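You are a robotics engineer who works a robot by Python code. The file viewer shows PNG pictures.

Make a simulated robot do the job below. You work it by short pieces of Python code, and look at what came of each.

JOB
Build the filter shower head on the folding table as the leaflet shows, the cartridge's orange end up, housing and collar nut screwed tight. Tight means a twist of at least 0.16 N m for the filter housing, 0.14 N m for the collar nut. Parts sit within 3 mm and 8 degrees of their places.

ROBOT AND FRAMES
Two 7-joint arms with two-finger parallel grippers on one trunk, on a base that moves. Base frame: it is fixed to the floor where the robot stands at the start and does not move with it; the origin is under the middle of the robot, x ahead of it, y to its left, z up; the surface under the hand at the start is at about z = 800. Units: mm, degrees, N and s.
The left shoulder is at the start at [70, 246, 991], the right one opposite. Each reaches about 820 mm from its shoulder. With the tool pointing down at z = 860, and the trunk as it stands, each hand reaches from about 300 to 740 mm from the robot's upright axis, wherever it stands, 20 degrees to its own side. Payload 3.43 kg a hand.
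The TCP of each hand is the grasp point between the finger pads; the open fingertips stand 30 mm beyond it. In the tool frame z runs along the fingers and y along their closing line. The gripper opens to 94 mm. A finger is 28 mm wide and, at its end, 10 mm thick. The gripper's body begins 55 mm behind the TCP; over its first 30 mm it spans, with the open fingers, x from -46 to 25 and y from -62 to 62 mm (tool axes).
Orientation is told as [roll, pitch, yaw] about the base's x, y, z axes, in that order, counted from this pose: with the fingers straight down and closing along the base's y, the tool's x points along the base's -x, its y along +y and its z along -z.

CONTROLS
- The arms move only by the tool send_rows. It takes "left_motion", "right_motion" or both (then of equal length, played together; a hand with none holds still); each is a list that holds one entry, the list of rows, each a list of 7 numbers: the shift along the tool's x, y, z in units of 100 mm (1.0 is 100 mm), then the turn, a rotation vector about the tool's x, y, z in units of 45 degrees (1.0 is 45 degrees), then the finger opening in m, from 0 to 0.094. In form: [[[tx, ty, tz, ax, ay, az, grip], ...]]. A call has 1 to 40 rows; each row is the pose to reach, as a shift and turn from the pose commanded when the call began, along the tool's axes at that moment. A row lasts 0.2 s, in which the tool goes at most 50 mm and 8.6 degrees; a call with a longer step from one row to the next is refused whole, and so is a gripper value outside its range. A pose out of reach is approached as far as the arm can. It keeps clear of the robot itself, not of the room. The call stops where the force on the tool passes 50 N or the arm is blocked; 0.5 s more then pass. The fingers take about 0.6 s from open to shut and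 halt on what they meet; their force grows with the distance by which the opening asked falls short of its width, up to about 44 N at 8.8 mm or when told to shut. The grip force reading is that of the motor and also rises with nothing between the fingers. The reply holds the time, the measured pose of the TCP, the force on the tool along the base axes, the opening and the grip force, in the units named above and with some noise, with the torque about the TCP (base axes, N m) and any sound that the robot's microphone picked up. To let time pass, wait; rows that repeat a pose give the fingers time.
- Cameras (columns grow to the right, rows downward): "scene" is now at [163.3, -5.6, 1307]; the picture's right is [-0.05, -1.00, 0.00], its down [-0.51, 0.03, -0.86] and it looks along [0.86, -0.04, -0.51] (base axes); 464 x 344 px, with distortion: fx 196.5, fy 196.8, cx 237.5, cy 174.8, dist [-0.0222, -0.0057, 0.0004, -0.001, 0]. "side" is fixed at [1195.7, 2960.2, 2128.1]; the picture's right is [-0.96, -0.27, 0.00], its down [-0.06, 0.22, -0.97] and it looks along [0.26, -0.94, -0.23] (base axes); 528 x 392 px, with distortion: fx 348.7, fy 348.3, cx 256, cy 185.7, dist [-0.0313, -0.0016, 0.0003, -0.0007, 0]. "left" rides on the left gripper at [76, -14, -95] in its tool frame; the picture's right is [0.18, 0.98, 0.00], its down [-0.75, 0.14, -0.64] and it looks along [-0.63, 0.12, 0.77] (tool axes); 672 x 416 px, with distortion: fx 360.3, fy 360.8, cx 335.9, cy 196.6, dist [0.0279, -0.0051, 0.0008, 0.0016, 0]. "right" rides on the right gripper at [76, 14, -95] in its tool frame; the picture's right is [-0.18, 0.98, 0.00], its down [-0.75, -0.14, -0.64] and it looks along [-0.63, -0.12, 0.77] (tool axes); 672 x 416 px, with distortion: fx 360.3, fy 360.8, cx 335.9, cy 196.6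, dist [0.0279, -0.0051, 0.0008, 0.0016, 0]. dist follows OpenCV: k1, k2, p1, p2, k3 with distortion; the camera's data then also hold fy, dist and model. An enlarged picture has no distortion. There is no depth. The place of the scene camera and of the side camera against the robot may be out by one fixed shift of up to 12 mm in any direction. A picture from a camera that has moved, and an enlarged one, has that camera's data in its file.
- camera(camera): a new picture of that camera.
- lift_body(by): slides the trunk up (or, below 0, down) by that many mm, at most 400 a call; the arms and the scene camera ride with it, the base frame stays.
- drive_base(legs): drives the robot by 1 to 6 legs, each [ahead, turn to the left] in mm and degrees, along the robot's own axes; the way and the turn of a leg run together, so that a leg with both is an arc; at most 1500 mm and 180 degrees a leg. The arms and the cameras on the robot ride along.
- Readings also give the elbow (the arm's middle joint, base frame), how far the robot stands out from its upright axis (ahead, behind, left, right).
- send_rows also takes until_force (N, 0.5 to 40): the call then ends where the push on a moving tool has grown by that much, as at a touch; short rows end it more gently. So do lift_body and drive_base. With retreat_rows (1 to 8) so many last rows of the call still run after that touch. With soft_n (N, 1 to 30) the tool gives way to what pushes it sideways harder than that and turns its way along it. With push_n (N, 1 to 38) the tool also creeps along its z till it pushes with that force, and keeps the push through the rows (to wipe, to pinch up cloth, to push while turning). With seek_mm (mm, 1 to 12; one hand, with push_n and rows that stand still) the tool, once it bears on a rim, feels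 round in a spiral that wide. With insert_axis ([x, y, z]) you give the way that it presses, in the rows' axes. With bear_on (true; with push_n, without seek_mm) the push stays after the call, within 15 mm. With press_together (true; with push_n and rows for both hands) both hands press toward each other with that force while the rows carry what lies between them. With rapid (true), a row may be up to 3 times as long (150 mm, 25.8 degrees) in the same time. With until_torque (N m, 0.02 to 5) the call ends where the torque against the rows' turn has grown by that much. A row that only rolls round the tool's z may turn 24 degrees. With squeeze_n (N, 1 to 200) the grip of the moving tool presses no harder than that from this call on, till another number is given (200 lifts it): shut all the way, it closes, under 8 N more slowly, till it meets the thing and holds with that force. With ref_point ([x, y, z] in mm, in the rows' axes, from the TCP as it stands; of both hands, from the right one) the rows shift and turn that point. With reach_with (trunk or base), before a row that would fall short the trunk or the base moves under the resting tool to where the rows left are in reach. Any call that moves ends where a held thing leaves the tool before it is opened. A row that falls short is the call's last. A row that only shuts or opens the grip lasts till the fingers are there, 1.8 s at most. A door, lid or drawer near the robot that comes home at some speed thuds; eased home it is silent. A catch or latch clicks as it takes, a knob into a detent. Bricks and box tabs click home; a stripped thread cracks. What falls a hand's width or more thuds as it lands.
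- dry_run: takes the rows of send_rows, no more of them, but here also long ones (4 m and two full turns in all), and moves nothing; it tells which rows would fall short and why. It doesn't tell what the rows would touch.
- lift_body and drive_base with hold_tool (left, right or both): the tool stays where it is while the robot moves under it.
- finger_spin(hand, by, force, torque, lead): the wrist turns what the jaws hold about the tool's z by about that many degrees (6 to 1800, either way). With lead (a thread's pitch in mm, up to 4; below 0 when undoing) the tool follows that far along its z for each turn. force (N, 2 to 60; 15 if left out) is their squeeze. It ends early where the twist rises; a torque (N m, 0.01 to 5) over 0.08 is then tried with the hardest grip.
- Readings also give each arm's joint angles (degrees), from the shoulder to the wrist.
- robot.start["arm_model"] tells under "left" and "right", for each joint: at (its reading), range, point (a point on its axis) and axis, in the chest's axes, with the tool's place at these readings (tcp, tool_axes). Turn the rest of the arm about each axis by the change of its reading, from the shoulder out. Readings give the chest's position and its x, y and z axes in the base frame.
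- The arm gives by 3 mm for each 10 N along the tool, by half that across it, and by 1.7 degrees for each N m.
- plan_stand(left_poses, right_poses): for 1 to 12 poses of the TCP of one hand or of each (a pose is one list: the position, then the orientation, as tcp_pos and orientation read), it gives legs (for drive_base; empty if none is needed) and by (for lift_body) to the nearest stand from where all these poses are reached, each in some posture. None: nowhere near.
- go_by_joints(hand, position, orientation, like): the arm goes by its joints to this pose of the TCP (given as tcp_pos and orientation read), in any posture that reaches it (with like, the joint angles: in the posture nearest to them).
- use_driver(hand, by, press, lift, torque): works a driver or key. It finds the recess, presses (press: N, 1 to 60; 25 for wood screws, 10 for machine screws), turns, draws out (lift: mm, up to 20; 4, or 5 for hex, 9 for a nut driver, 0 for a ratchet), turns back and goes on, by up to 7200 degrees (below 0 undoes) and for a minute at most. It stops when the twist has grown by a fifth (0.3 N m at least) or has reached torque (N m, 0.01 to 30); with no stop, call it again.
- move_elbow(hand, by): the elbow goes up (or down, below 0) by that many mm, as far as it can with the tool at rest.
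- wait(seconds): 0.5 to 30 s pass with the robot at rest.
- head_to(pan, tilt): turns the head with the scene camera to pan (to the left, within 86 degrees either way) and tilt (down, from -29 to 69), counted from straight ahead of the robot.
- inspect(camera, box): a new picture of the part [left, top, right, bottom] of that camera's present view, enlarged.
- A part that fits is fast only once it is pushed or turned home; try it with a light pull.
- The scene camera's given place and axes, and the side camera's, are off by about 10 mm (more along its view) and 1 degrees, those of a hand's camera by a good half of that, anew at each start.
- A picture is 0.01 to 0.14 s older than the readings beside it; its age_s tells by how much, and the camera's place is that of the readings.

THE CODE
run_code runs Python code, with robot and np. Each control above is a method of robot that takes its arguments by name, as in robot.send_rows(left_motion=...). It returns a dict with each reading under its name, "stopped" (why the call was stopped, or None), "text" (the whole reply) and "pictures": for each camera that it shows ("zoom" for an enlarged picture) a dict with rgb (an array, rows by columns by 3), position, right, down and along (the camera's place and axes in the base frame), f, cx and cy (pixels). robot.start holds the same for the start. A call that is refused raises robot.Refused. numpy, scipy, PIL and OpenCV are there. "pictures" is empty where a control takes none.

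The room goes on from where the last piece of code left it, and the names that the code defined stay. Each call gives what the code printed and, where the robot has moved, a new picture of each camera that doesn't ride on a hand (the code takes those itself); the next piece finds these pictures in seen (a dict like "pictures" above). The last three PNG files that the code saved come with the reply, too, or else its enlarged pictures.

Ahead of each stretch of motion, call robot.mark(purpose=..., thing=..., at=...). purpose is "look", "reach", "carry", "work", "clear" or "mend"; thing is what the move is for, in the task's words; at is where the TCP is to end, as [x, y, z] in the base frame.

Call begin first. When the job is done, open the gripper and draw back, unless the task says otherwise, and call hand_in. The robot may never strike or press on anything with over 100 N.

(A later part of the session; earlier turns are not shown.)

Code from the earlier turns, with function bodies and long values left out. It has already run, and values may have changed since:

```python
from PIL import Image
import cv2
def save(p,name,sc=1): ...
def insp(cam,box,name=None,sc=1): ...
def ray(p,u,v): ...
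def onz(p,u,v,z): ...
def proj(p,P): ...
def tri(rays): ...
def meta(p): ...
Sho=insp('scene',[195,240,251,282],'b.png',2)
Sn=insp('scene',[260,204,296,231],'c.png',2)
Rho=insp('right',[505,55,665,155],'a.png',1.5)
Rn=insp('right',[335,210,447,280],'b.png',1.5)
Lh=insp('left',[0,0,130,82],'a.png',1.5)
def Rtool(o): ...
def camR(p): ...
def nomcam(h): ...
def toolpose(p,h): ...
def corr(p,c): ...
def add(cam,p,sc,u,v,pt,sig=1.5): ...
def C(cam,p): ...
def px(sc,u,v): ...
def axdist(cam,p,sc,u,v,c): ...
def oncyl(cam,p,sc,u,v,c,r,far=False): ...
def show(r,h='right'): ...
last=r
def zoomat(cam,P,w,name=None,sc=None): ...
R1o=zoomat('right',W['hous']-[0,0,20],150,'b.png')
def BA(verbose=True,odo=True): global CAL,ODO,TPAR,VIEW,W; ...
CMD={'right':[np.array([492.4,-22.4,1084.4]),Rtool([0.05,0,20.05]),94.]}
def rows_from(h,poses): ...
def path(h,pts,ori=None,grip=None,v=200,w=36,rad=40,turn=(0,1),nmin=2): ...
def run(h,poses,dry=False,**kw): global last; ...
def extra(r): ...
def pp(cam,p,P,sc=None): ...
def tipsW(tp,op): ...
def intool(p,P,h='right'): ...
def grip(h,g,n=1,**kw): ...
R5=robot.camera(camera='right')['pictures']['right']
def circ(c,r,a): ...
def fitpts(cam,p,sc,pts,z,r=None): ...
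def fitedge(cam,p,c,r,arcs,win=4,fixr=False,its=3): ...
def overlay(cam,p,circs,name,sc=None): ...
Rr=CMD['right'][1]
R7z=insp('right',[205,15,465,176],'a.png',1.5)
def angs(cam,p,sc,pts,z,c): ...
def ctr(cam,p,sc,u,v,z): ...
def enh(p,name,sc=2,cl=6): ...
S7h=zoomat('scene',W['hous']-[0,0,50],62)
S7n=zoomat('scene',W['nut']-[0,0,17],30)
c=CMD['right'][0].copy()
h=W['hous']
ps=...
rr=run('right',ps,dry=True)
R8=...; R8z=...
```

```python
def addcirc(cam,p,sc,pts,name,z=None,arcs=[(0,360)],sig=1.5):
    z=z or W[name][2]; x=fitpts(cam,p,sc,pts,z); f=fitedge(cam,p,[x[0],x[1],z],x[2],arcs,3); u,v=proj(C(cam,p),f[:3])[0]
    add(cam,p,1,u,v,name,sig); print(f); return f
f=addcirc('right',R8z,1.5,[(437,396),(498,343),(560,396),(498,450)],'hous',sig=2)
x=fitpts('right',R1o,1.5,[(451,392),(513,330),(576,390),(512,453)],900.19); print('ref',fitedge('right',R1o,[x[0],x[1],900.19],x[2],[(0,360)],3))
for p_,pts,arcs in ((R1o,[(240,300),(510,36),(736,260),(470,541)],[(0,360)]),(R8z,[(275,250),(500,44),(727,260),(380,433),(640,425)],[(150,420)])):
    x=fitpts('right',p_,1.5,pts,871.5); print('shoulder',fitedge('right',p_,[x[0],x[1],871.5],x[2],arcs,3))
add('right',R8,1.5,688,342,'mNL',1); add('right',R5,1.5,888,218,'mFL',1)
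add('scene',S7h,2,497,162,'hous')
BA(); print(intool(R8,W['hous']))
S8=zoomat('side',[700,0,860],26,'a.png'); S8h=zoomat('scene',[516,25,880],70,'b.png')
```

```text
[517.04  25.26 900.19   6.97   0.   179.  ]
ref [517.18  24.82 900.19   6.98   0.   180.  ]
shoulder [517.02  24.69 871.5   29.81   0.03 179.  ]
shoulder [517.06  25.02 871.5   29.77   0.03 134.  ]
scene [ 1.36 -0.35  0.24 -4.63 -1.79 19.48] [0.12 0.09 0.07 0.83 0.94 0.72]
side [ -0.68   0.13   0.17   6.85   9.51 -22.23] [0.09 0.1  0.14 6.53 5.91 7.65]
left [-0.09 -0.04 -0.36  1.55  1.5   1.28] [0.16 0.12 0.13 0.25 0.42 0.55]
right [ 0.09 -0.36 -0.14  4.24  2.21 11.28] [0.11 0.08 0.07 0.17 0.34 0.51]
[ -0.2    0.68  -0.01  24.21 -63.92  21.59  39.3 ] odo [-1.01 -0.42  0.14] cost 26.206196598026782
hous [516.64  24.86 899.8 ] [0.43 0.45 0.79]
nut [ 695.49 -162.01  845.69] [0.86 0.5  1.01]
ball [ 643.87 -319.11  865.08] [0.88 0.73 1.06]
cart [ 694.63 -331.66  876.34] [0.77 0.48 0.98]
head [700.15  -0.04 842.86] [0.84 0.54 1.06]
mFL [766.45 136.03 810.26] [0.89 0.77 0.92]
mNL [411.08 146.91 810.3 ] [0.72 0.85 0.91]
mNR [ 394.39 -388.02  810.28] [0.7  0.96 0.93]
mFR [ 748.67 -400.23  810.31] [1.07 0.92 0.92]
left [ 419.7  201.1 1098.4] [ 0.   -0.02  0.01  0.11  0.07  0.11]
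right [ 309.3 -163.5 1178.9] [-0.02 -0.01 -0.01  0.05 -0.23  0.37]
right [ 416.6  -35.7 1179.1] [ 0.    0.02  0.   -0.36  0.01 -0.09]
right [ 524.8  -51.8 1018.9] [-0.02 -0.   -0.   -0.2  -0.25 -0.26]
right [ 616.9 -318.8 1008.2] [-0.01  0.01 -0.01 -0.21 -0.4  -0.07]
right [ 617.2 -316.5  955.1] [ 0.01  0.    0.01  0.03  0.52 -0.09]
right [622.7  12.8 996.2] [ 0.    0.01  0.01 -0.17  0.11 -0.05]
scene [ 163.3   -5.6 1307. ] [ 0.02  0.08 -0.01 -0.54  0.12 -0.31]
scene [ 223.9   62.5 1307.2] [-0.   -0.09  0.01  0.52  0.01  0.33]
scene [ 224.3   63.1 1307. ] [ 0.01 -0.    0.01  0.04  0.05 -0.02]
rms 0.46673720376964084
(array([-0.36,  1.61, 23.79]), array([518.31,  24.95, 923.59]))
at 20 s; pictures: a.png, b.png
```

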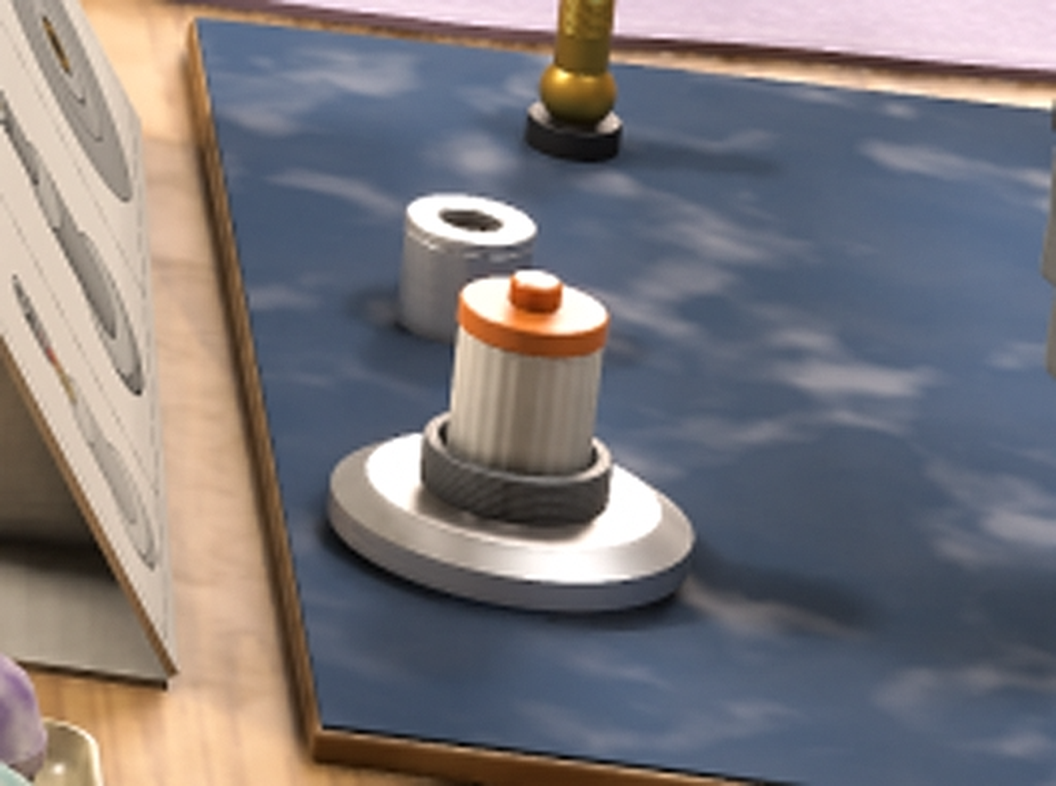

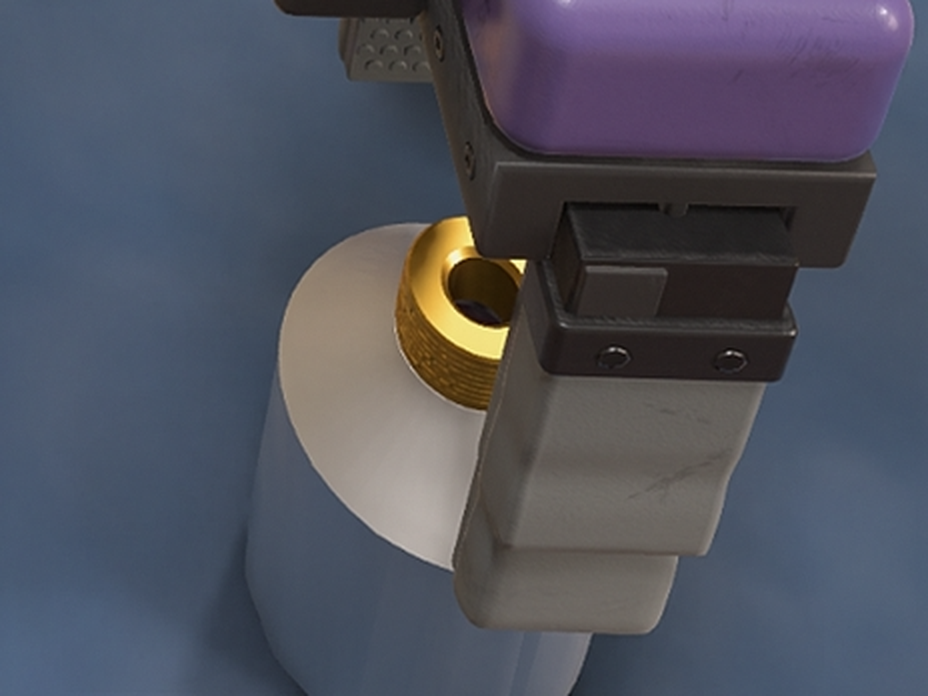

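```python
c=CMD['right'][0].copy(); Rr=CMD['right'][1]
p=c+Rr@np.array([-0.36,1.61,0])+[0,0,-63.5]
r=run('right',path('right',[p],v=120))
def toolcirc(p,sc,pts,rknown,arcs=[(0,360)],z0=None,win=3):
    # circle of known radius: height from its size; returns world centre and place in the tool frame
    z=z0; q=C('right',p)
    x=fitpts('right',p,sc,pts,z) if pts is not None and np.ndim(pts)==2 else [pts[0],pts[1],rknown]
    f=fitedge('right',p,[x[0],x[1],z],x[2],arcs,win)
    P=q['position']+(f[:3]-q['position'])*rknown/f[3]; Rt,t=toolpose(p,'right')
    print('fit',f,'| at z: tool',Rt.T@(f[:3]-t),'| by size:',P,'tool',Rt.T@(P-t)); return f
R9z=zoomat('right',W['hous']-[0,0,22],440,'a.png'); print(toolpose(R9z,'right')[1])
f=toolcirc(R9z,1.5,W['hous'],29.8,[(110,240)],871.3,8)
overlay('right',R9z,[f],'a.png')
```

```text
t 21.4 stop None pos [515.6, 23.1, 860.7] ori [0.0, 0.2, 105.2] F [-0.1, 0.6, 0.6] T [-0.01, 0.02, -0.04] open 79.3 grip 0.1 q [112.4, 47.6, 75.7, 118.2, -43.5, -103.0, 15.1]
  cmd [514.81  24.69 861.5 ] rows 5 ["right joints allow a turn about the tool's z of: [240.0, -230.0]"]
[515.86  22.58 860.73]
fit [516.03  24.34 871.3   29.73   0.03  63.  ] | at z: tool [ -1.65  -0.61 -10.57] | by size: [516.03  24.51 871.11] tool [ -1.82  -0.65 -10.38]
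at 21 s; pictures: scene, side, a.png
```

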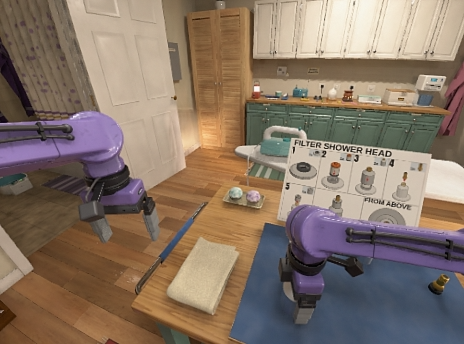

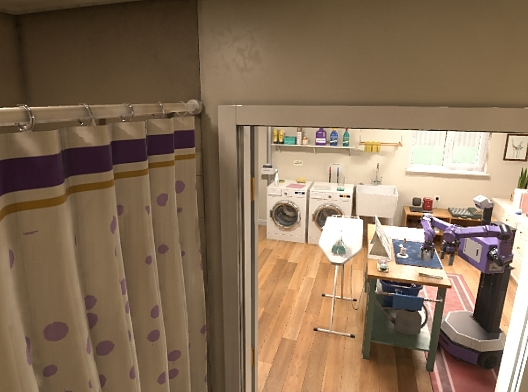

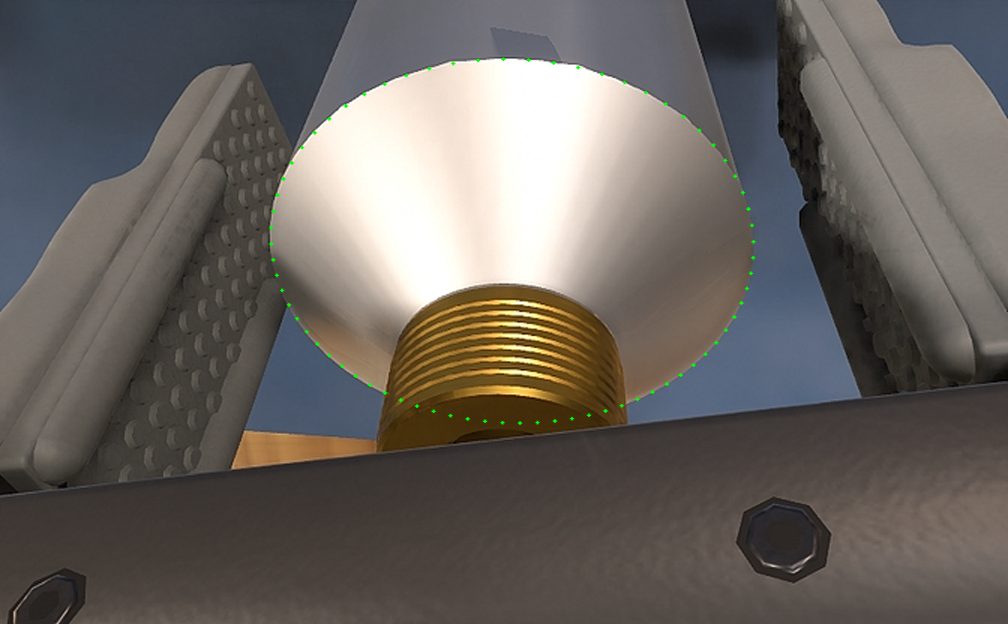

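```python
c=CMD['right'][0].copy(); Rr=CMD['right'][1]
p=c+Rr@np.array([-1.7,-0.6,0])
r=run('right',[(p,Rr,68)]+[(p,Rr,0)]*4,squeeze_n=30)
R10z=zoomat('right',W['hous']-[0,0,22],440); print(toolpose(R10z,'right')[1])
f=toolcirc(R10z,1.5,W['hous'],29.8,[(130,180),(225,350),(35,75)],871.3,8)
overlay('right',R10z,[f],'a.png')
```

```text
t 23.0 stop None pos [516.1, 25.0, 860.6] ori [-0.1, 0.2, 105.2] F [-0.1, 0.3, 1.3] T [-0.02, 0.04, 0.05] open 59.5 grip 29.1 q [112.4, 47.2, 75.6, 117.9, -43.5, -102.8, 15.2]
  cmd [514.94  26.49 861.5 ] rows 5 ["right joints allow a turn about the tool's z of: [240.0, -230.0]"]
[515.98  24.72 861.16]
fit [516.3   24.28 871.3   29.89   0.05 105.  ] | at z: tool [  0.52  -0.2  -10.14] | by size: [516.31  24.08 871.53] tool [  0.71  -0.15 -10.37]
at 23 s; pictures: scene, side, a.png
```

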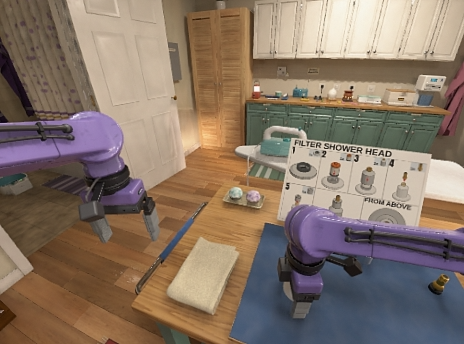

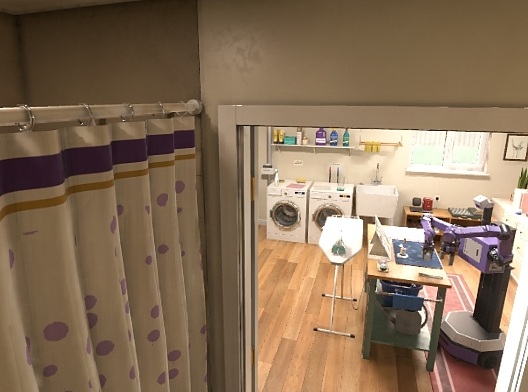

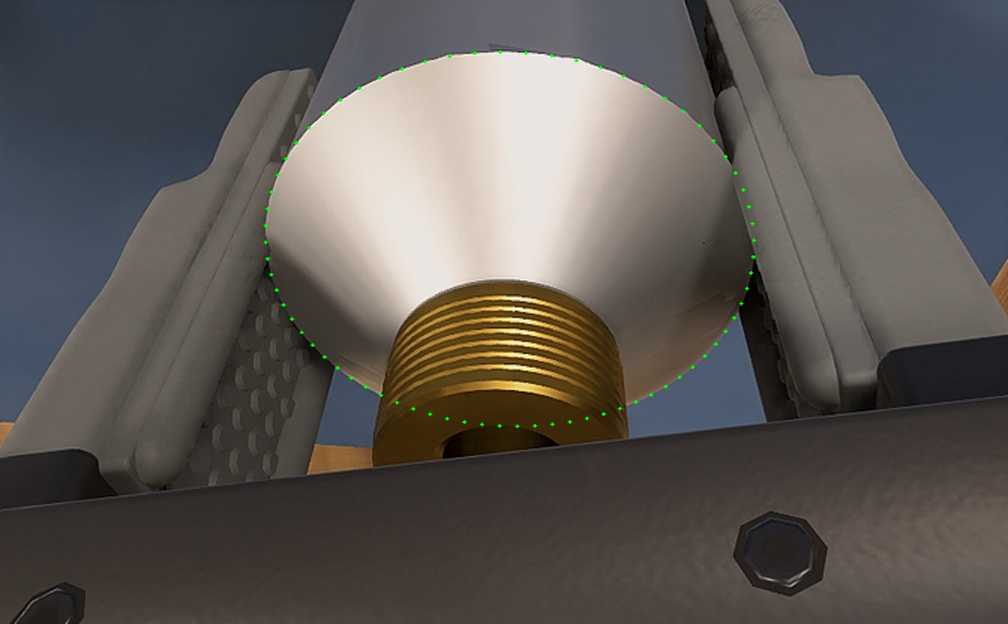

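```python
c=CMD['right'][0].copy(); H=np.array([701.3,-1.0])
robot.mark(purpose='carry',thing='filter housing',at=[701,-1,885])
r=run('right',path('right',[[c[0],c[1],980],[H[0]-1,H[1]+1,980],[H[0]-1,H[1]+1,949]],ori=[0.05,-0.15,105],rad=[90,30],v=170))
R11=robot.camera(camera='right')['pictures']['right']; save(R11,'a.png',1.5); print(toolpose(R11,'right')[1])
S11=zoomat('side',[700,0,880],26,'b.png'); S11s=zoomat('scene',[700,0,865],48,'c.png')
```

```text
t 25.6 stop None pos [701.2, 0.6, 949.9] ori [0.0, -0.1, 105.2] F [0.3, 0.0, -1.0] T [0.01, -0.05, 0.02] open 59.5 grip 29.2 q [112.1, 36.5, 79.4, 72.4, -32.4, -121.1, -8.2]
  cmd [700.3   0.  949. ] rows 11 ["right joints allow a turn about the tool's z of: [240.0, -190.0]"]
[701.53  -0.14 948.35]
at 26 s; pictures: scene, side, a.png, b.png, c.png
```

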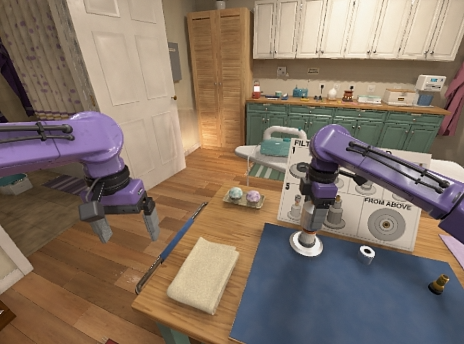

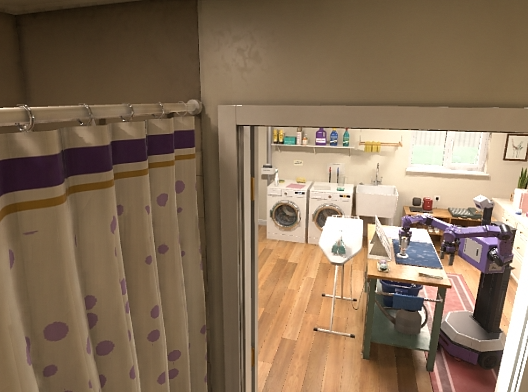

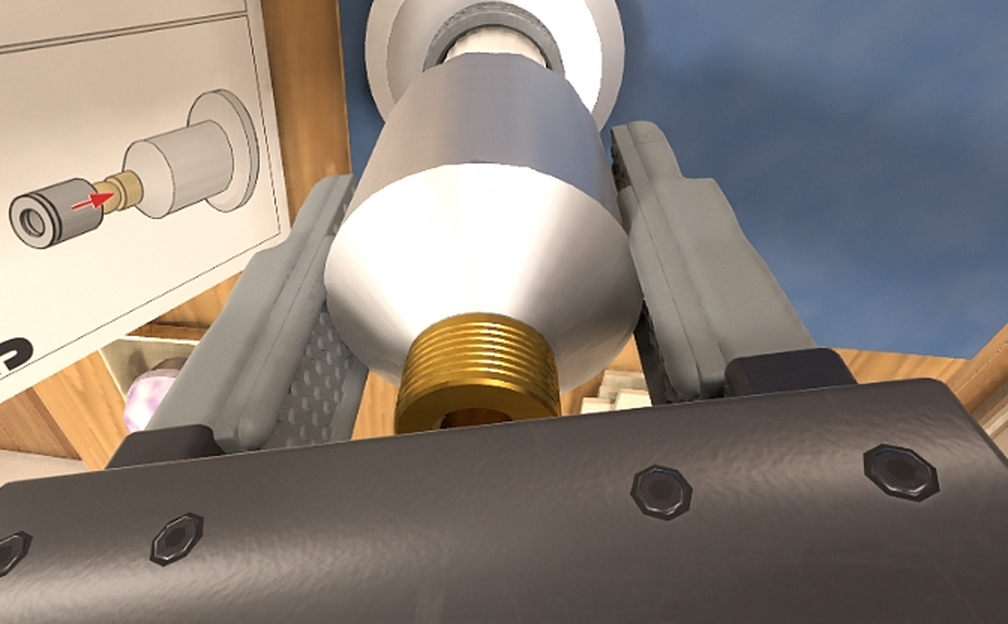

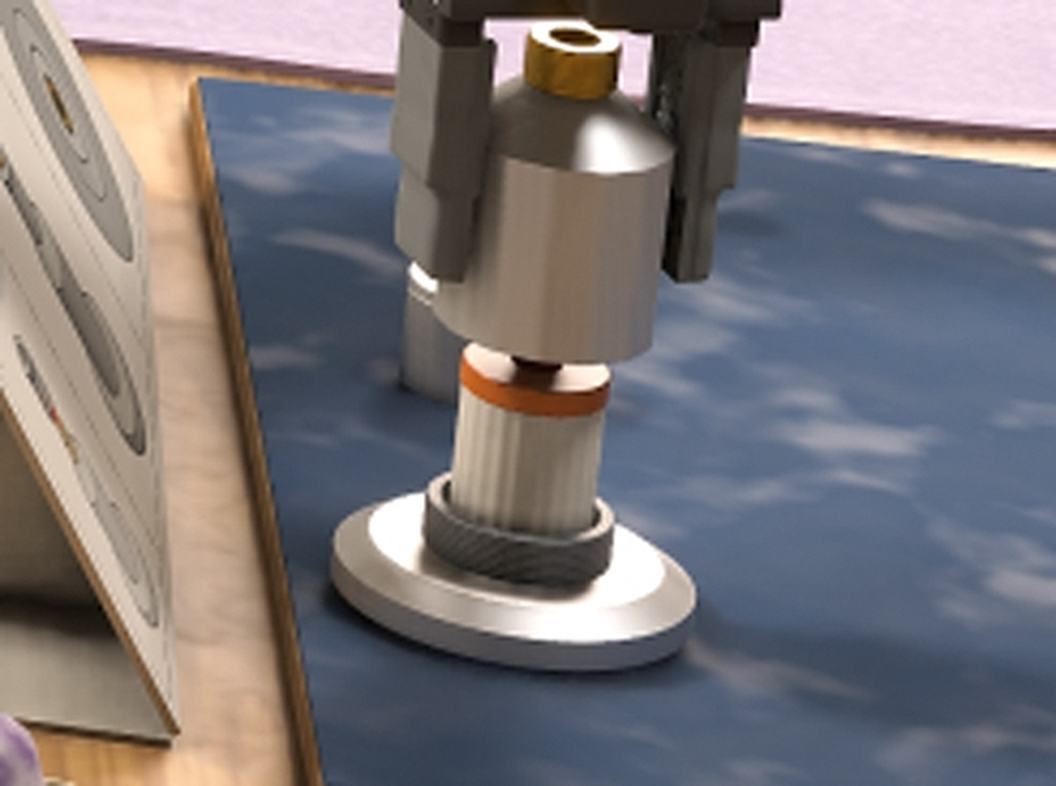

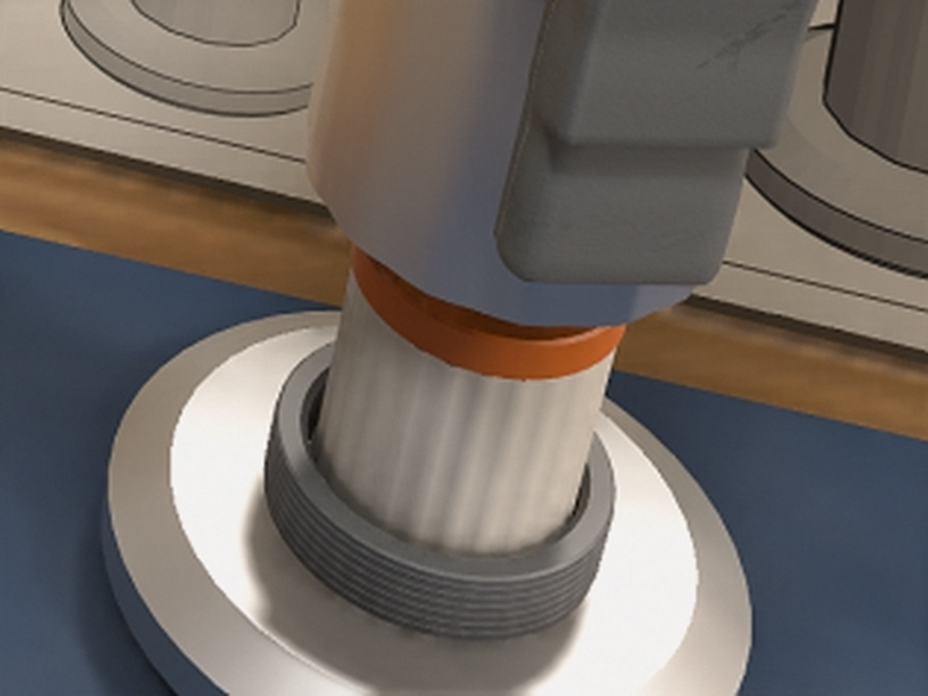

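```python
def headfit(p,c0,arcs0,arcs1,win=7,name='a.png'):
    f0=toolcirc(p,1.5,c0,49.0,arcs0,822.6,win); f1=toolcirc(p,1.5,f0,39.85,arcs1,828.9,3)
    overlay('right',p,[f0,f1],name); return f0,f1
R11z=insp('right',[205,0,465,161])
f0,f1=headfit(R11z,H,[(135,225),(330,400)],[(145,235),(320,390)])
f2=toolcirc(R11z,1.5,f0,21.69,[(215,330)],842.86,2)
R11y=insp('right',[190,100,460,270])
f=toolcirc(R11y,1.5,[701.7,-0.7],29.8,[(130,180),(225,350),(35,75)],958.6,6); overlay('right',R11y,[f],'b.png')
```

```text
fit [702.57  -0.79 822.6   48.86   0.05  69.  ] | at z: tool [  1.14  -0.78 125.75] | by size: [702.57  -0.59 821.98] tool [  0.95  -0.83 126.37]
fit [702.57  -0.89 828.9   39.82   0.04  67.  ] | at z: tool [  1.22  -0.75 119.45] | by size: [702.57  -0.83 828.72] tool [  1.16  -0.77 119.63]
fit [702.55  -0.9  842.86  21.69   0.    58.  ] | at z: tool [  1.19  -0.74 105.49] | by size: [702.55  -0.89 842.85] tool [  1.19  -0.74 105.5 ]
fit [701.77  -0.63 958.6   29.89   0.03 101.  ] | at z: tool [  0.51  -0.1  -10.25] | by size: [701.77  -0.83 958.83] tool [  0.71  -0.05 -10.48]
at 26 s; pictures: a.png, b.png
```

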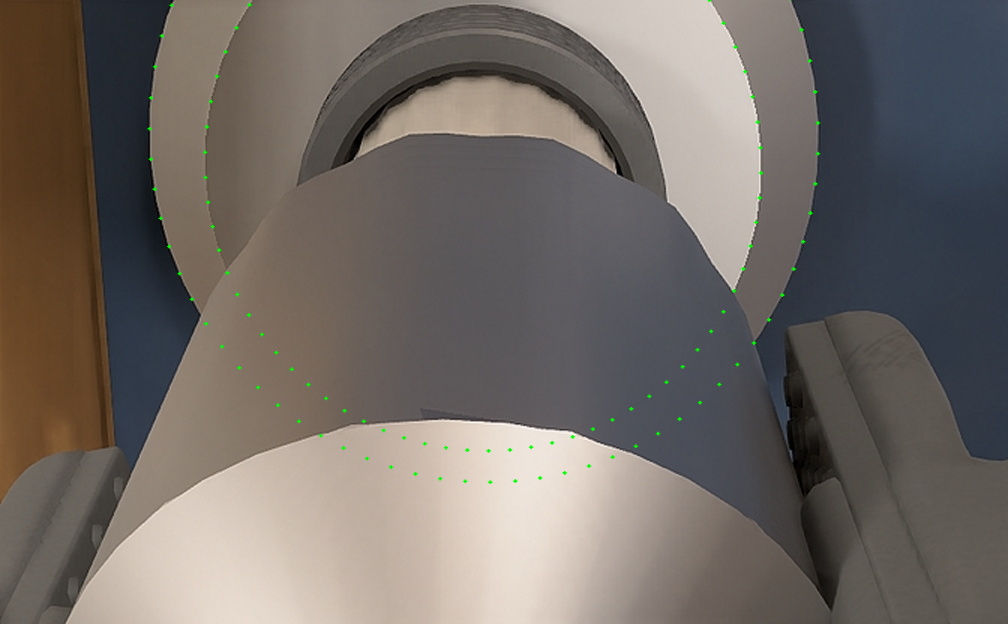

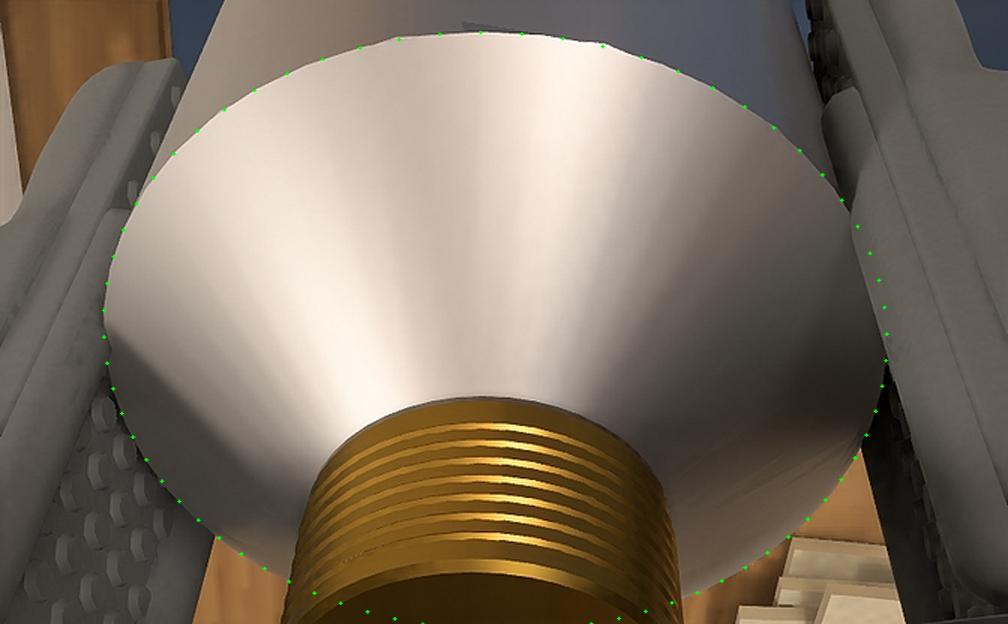

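```python
c=CMD['right'][0].copy()
r=run('right',path('right',[c+[0.8,-0.2,-52]],v=55))
R12z=insp('right',[190,0,480,180]); print(toolpose(R12z,'right')[1])
f0,f1=headfit(R12z,f1,[(150,245),(310,365)],[(165,260),(290,360)])
S12=zoomat('side',[700,0,880],26,'b.png'); S12s=zoomat('scene',[700,0,865],48,'c.png')
```

```text
t 27.4 stop None pos [701.7, -0.2, 895.2] ori [0.0, -0.1, 105.2] F [0.2, 0.0, -1.8] T [0.0, 0.02, 0.0] open 59.5 grip 28.9 q [106.5, 38.5, 79.7, 76.1, -39.9, -114.0, -10.9]
  cmd [701.1  -0.2 897. ] rows 7 ["right joints allow a turn about the tool's z of: [240.0, -190.0]"]
[702.52  -0.42 895.58]
fit [701.85  -0.73 822.6   48.95   0.09  59.  ] | at z: tool [ 0.29  0.68 72.98] | by size: [701.84  -0.66 822.45] tool [ 0.23  0.67 73.13]
fit [701.77  -0.4  828.9   40.03   0.03  65.  ] | at z: tool [-0.06  0.67 66.68] | by size: [701.78  -0.72 829.61] tool [ 0.25  0.75 65.97]
at 27 s; pictures: scene, side, a.png, b.png, c.png
```

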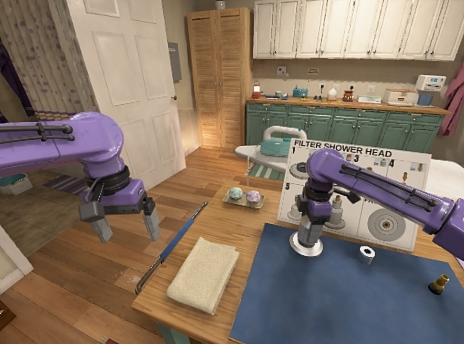

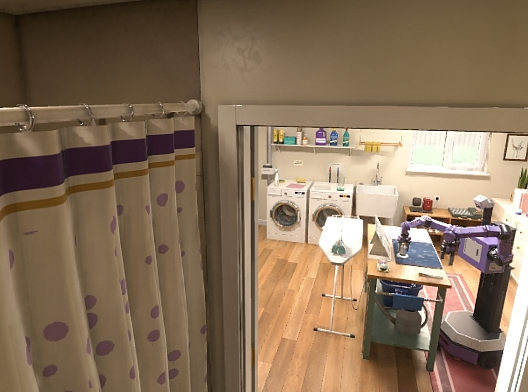

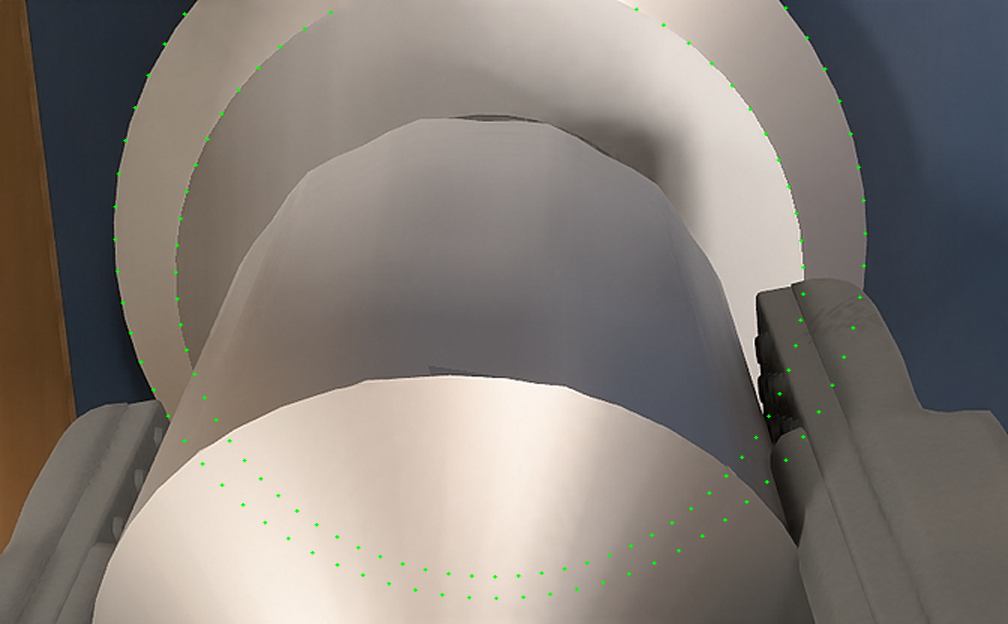

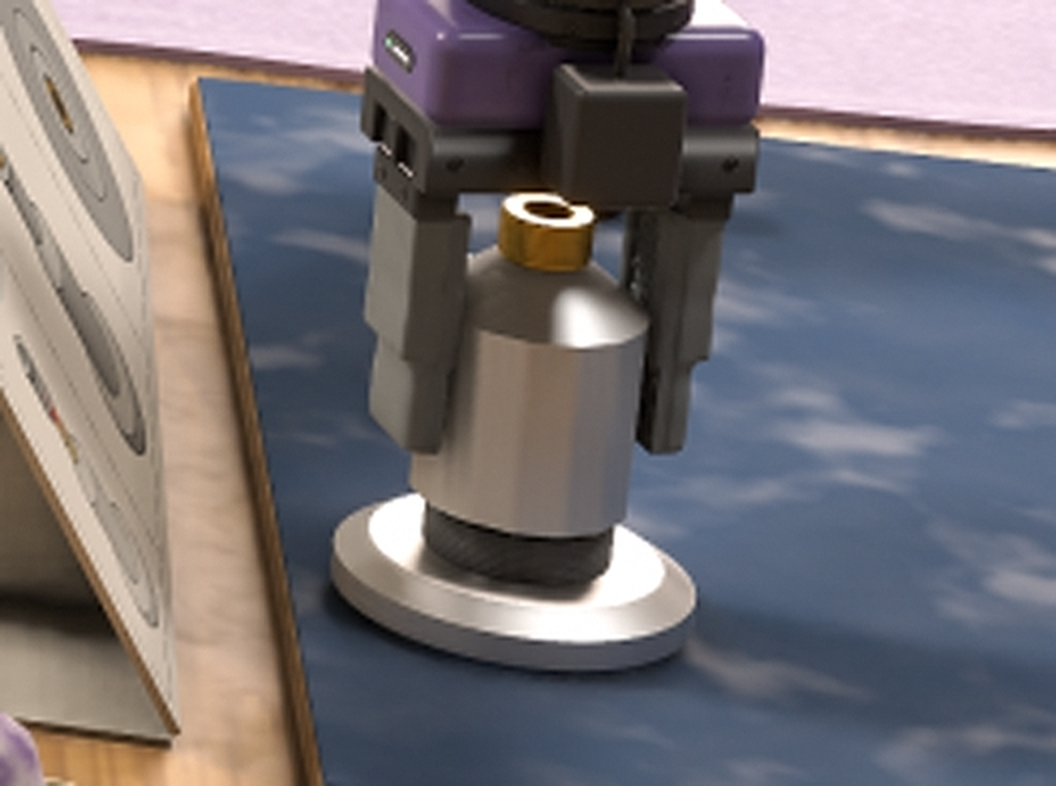

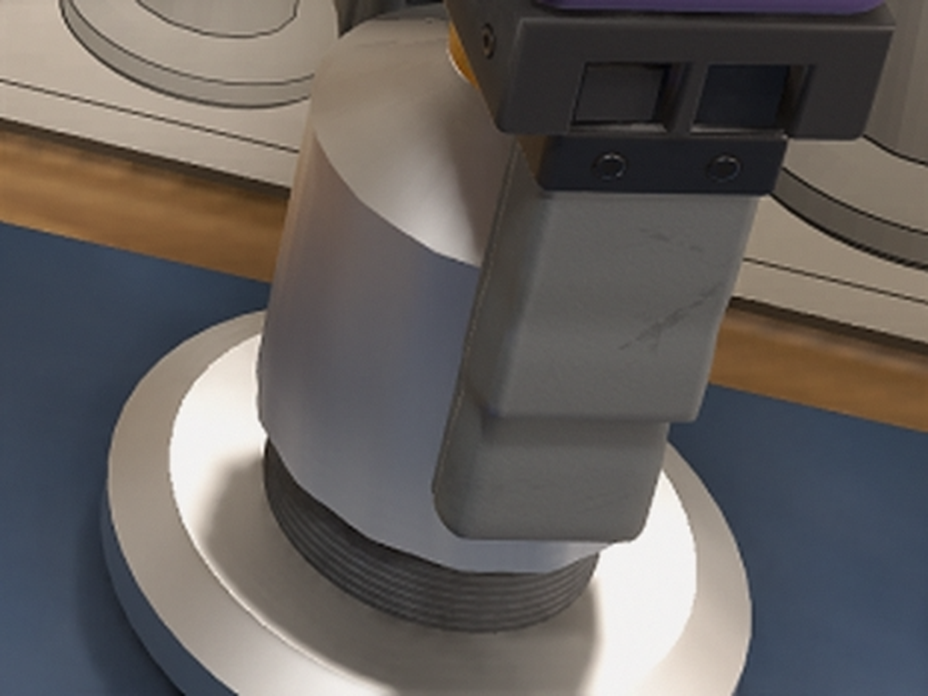

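```python
c=CMD['right'][0].copy(); Rr=CMD['right'][1]; d=Rr@np.array([-0.4,0.7,0])
ps=[(c+d+[0,0,-z],Rr,0) for z in (0.7,2,3.5,5,6.5,8,9.5,11,12.5,14,15.5,17)]
r=run('right',ps,until_force=5)
R13z=insp('right',[190,0,480,180]); print(toolpose(R13z,'right')[1])
f0,f1=headfit(R13z,f1,[(160,245),(310,360)],[(170,260),(290,355)])
S13=zoomat('side',[700,0,880],26,'b.png'); S13s=zoomat('scene',[700,0,865],48,'c.png')
```

```text
t 29.8 stop stopped in row 10 (right hand): the force on the tool changed by as much as was asked; the commanded pose now lies on the row's line, as far along as the tool got pos [700.9, 1.4, 886.9] ori [0.0, 0.0, 105.2] F [-0.1, -0.1, 0.0] T [-0.09, -0.01, -0.01] open 59.5 grip 29.5 q [106.1, 38.7, 79.1, 76.8, -40.7, -112.7, -11.1]
  cmd [700.9   1.4 886.9] rows 12 ["right joints allow a turn about the tool's z of: [240.0, -190.0]", "stopped in row 10 (right hand): the force on the tool changed by as much as was asked; the commanded pose now lies on the row's line, as far along as the tool got"]
[701.02  -0.85 888.76]
fit [701.44  -0.79 822.6   49.42   0.04  52.  ] | at z: tool [ 0.1  -0.36 66.16] | by size: [701.44  -1.38 823.91] tool [ 0.66 -0.21 64.85]
fit [701.69  -1.12 828.9   39.94   0.03  39.  ] | at z: tool [ 0.48 -0.52 59.86] | by size: [701.69  -1.27 829.22] tool [ 0.62 -0.48 59.55]
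at 30 s; pictures: scene, side, a.png, b.png, c.png
```

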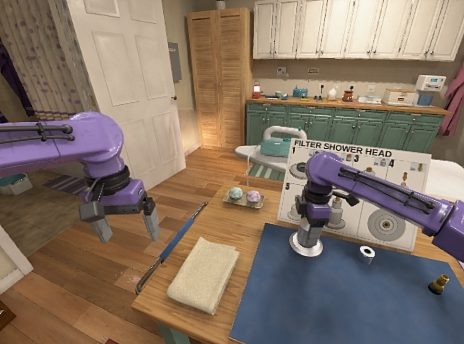

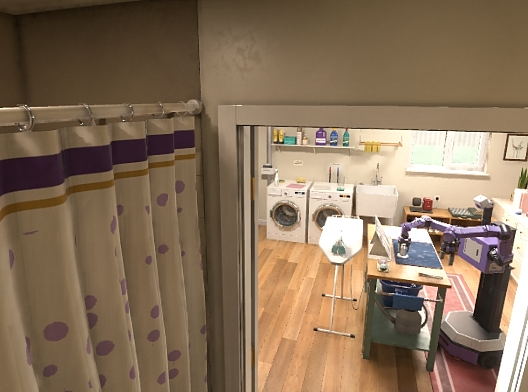

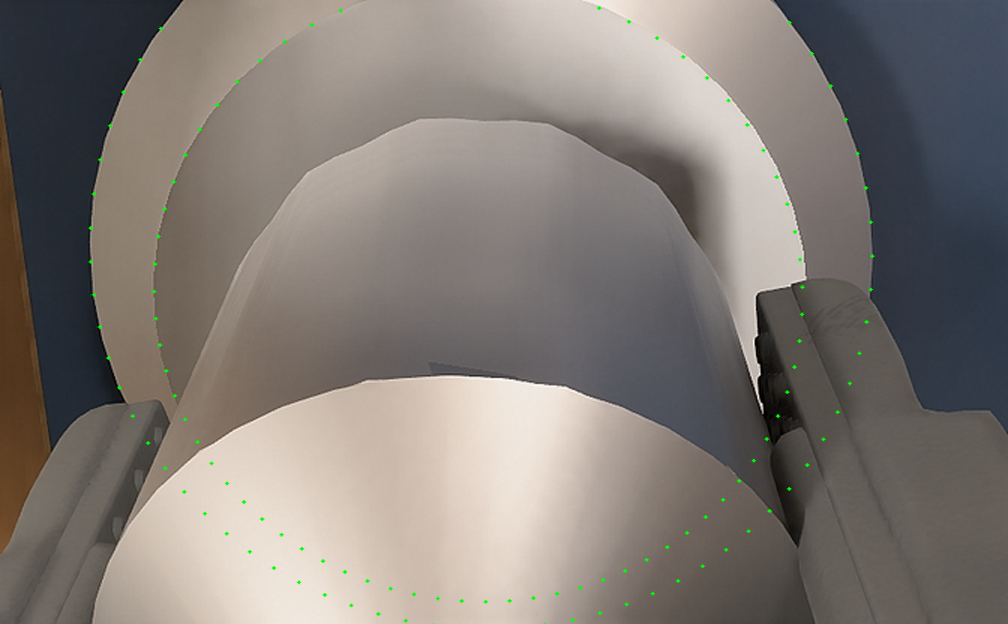

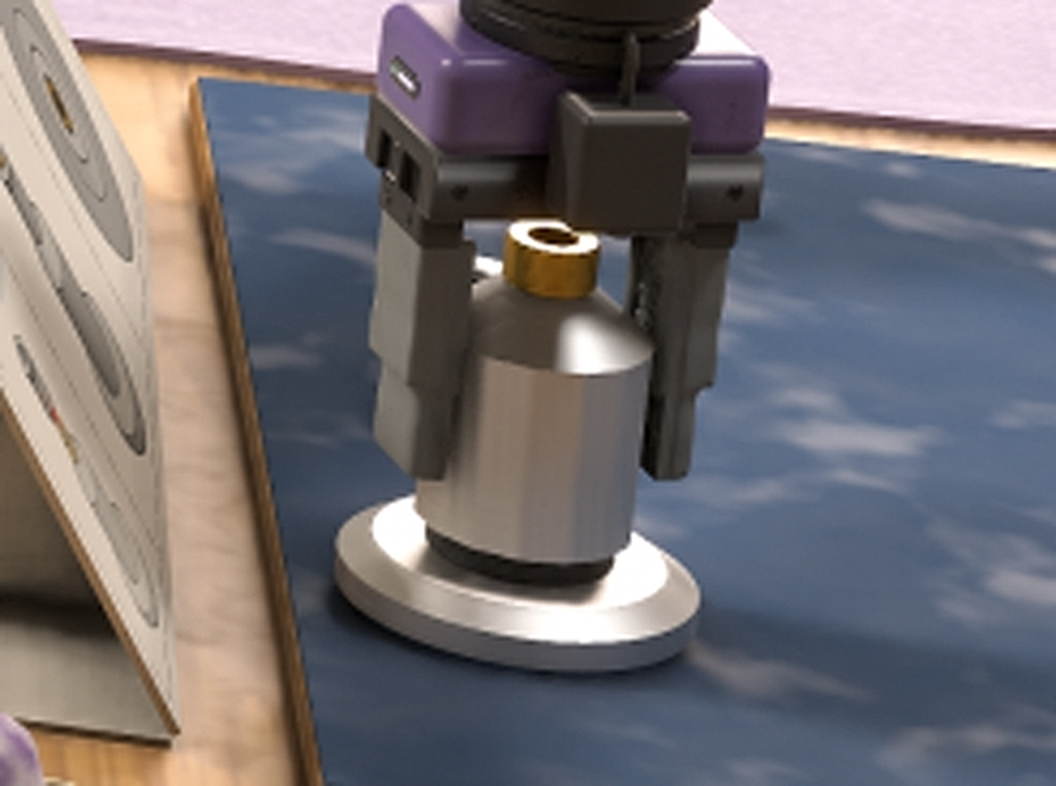

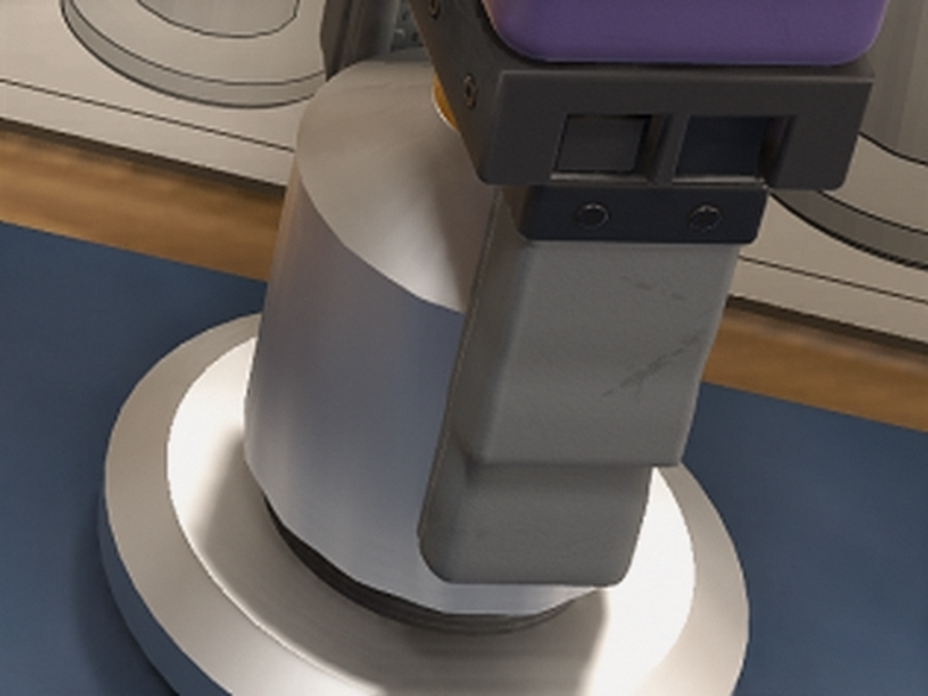

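```python
def twistrows(deg,step,g,start=0.,dz=0.):
    n=2
    while True:
        k=np.arange(n)+.5; sp=np.minimum(1,np.minimum(k,n-k)/1.4)
        if sp.sum()*step>=abs(deg): break
        n+=1
    return [[0.,0.,float(dz*f/100),0.,0.,float((start+deg*f)/45),g/1000] for f in np.cumsum(sp)/sp.sum()]
def raw(rows,**kw):
    global last
    r=robot.send_rows(right_motion=[rows],**kw); last=r
    CMD['right']=[np.array(r['right_tcp_pos']),Rtool(r['right_orientation']),rows[-1][6]*1000]
    show(r); print('  rows',len(rows),extra(r)); return r
robot.mark(purpose='work',thing='filter housing',at=[701,0,880])
r=raw(twistrows(180,15,0),push_n=8,until_torque=0.16)
R14z=insp('right',[190,0,480,180],'a.png',1.5); print(toolpose(R14z,'right')[1])
S14=zoomat('side',[700,0,880],26,'b.png'); S14s=zoomat('scene',[700,0,865],48,'c.png')
```

```text
t 33.0 stop None pos [700.7, 0.2, 887.8] ori [0.1, 0.0, -74.8] F [1.0, -2.6, 8.6] T [-0.05, 0.08, 0.06] open 59.5 grip 29.5 q [134.3, 20.1, 28.3, 76.7, -12.5, -82.2, 140.7]
  rows 14 ["right joints allow a turn about the tool's z of: [60.0, -360.0]"]
[701.93   0.6  887.35]
at 33 s; pictures: scene, side, a.png, b.png, c.png
```

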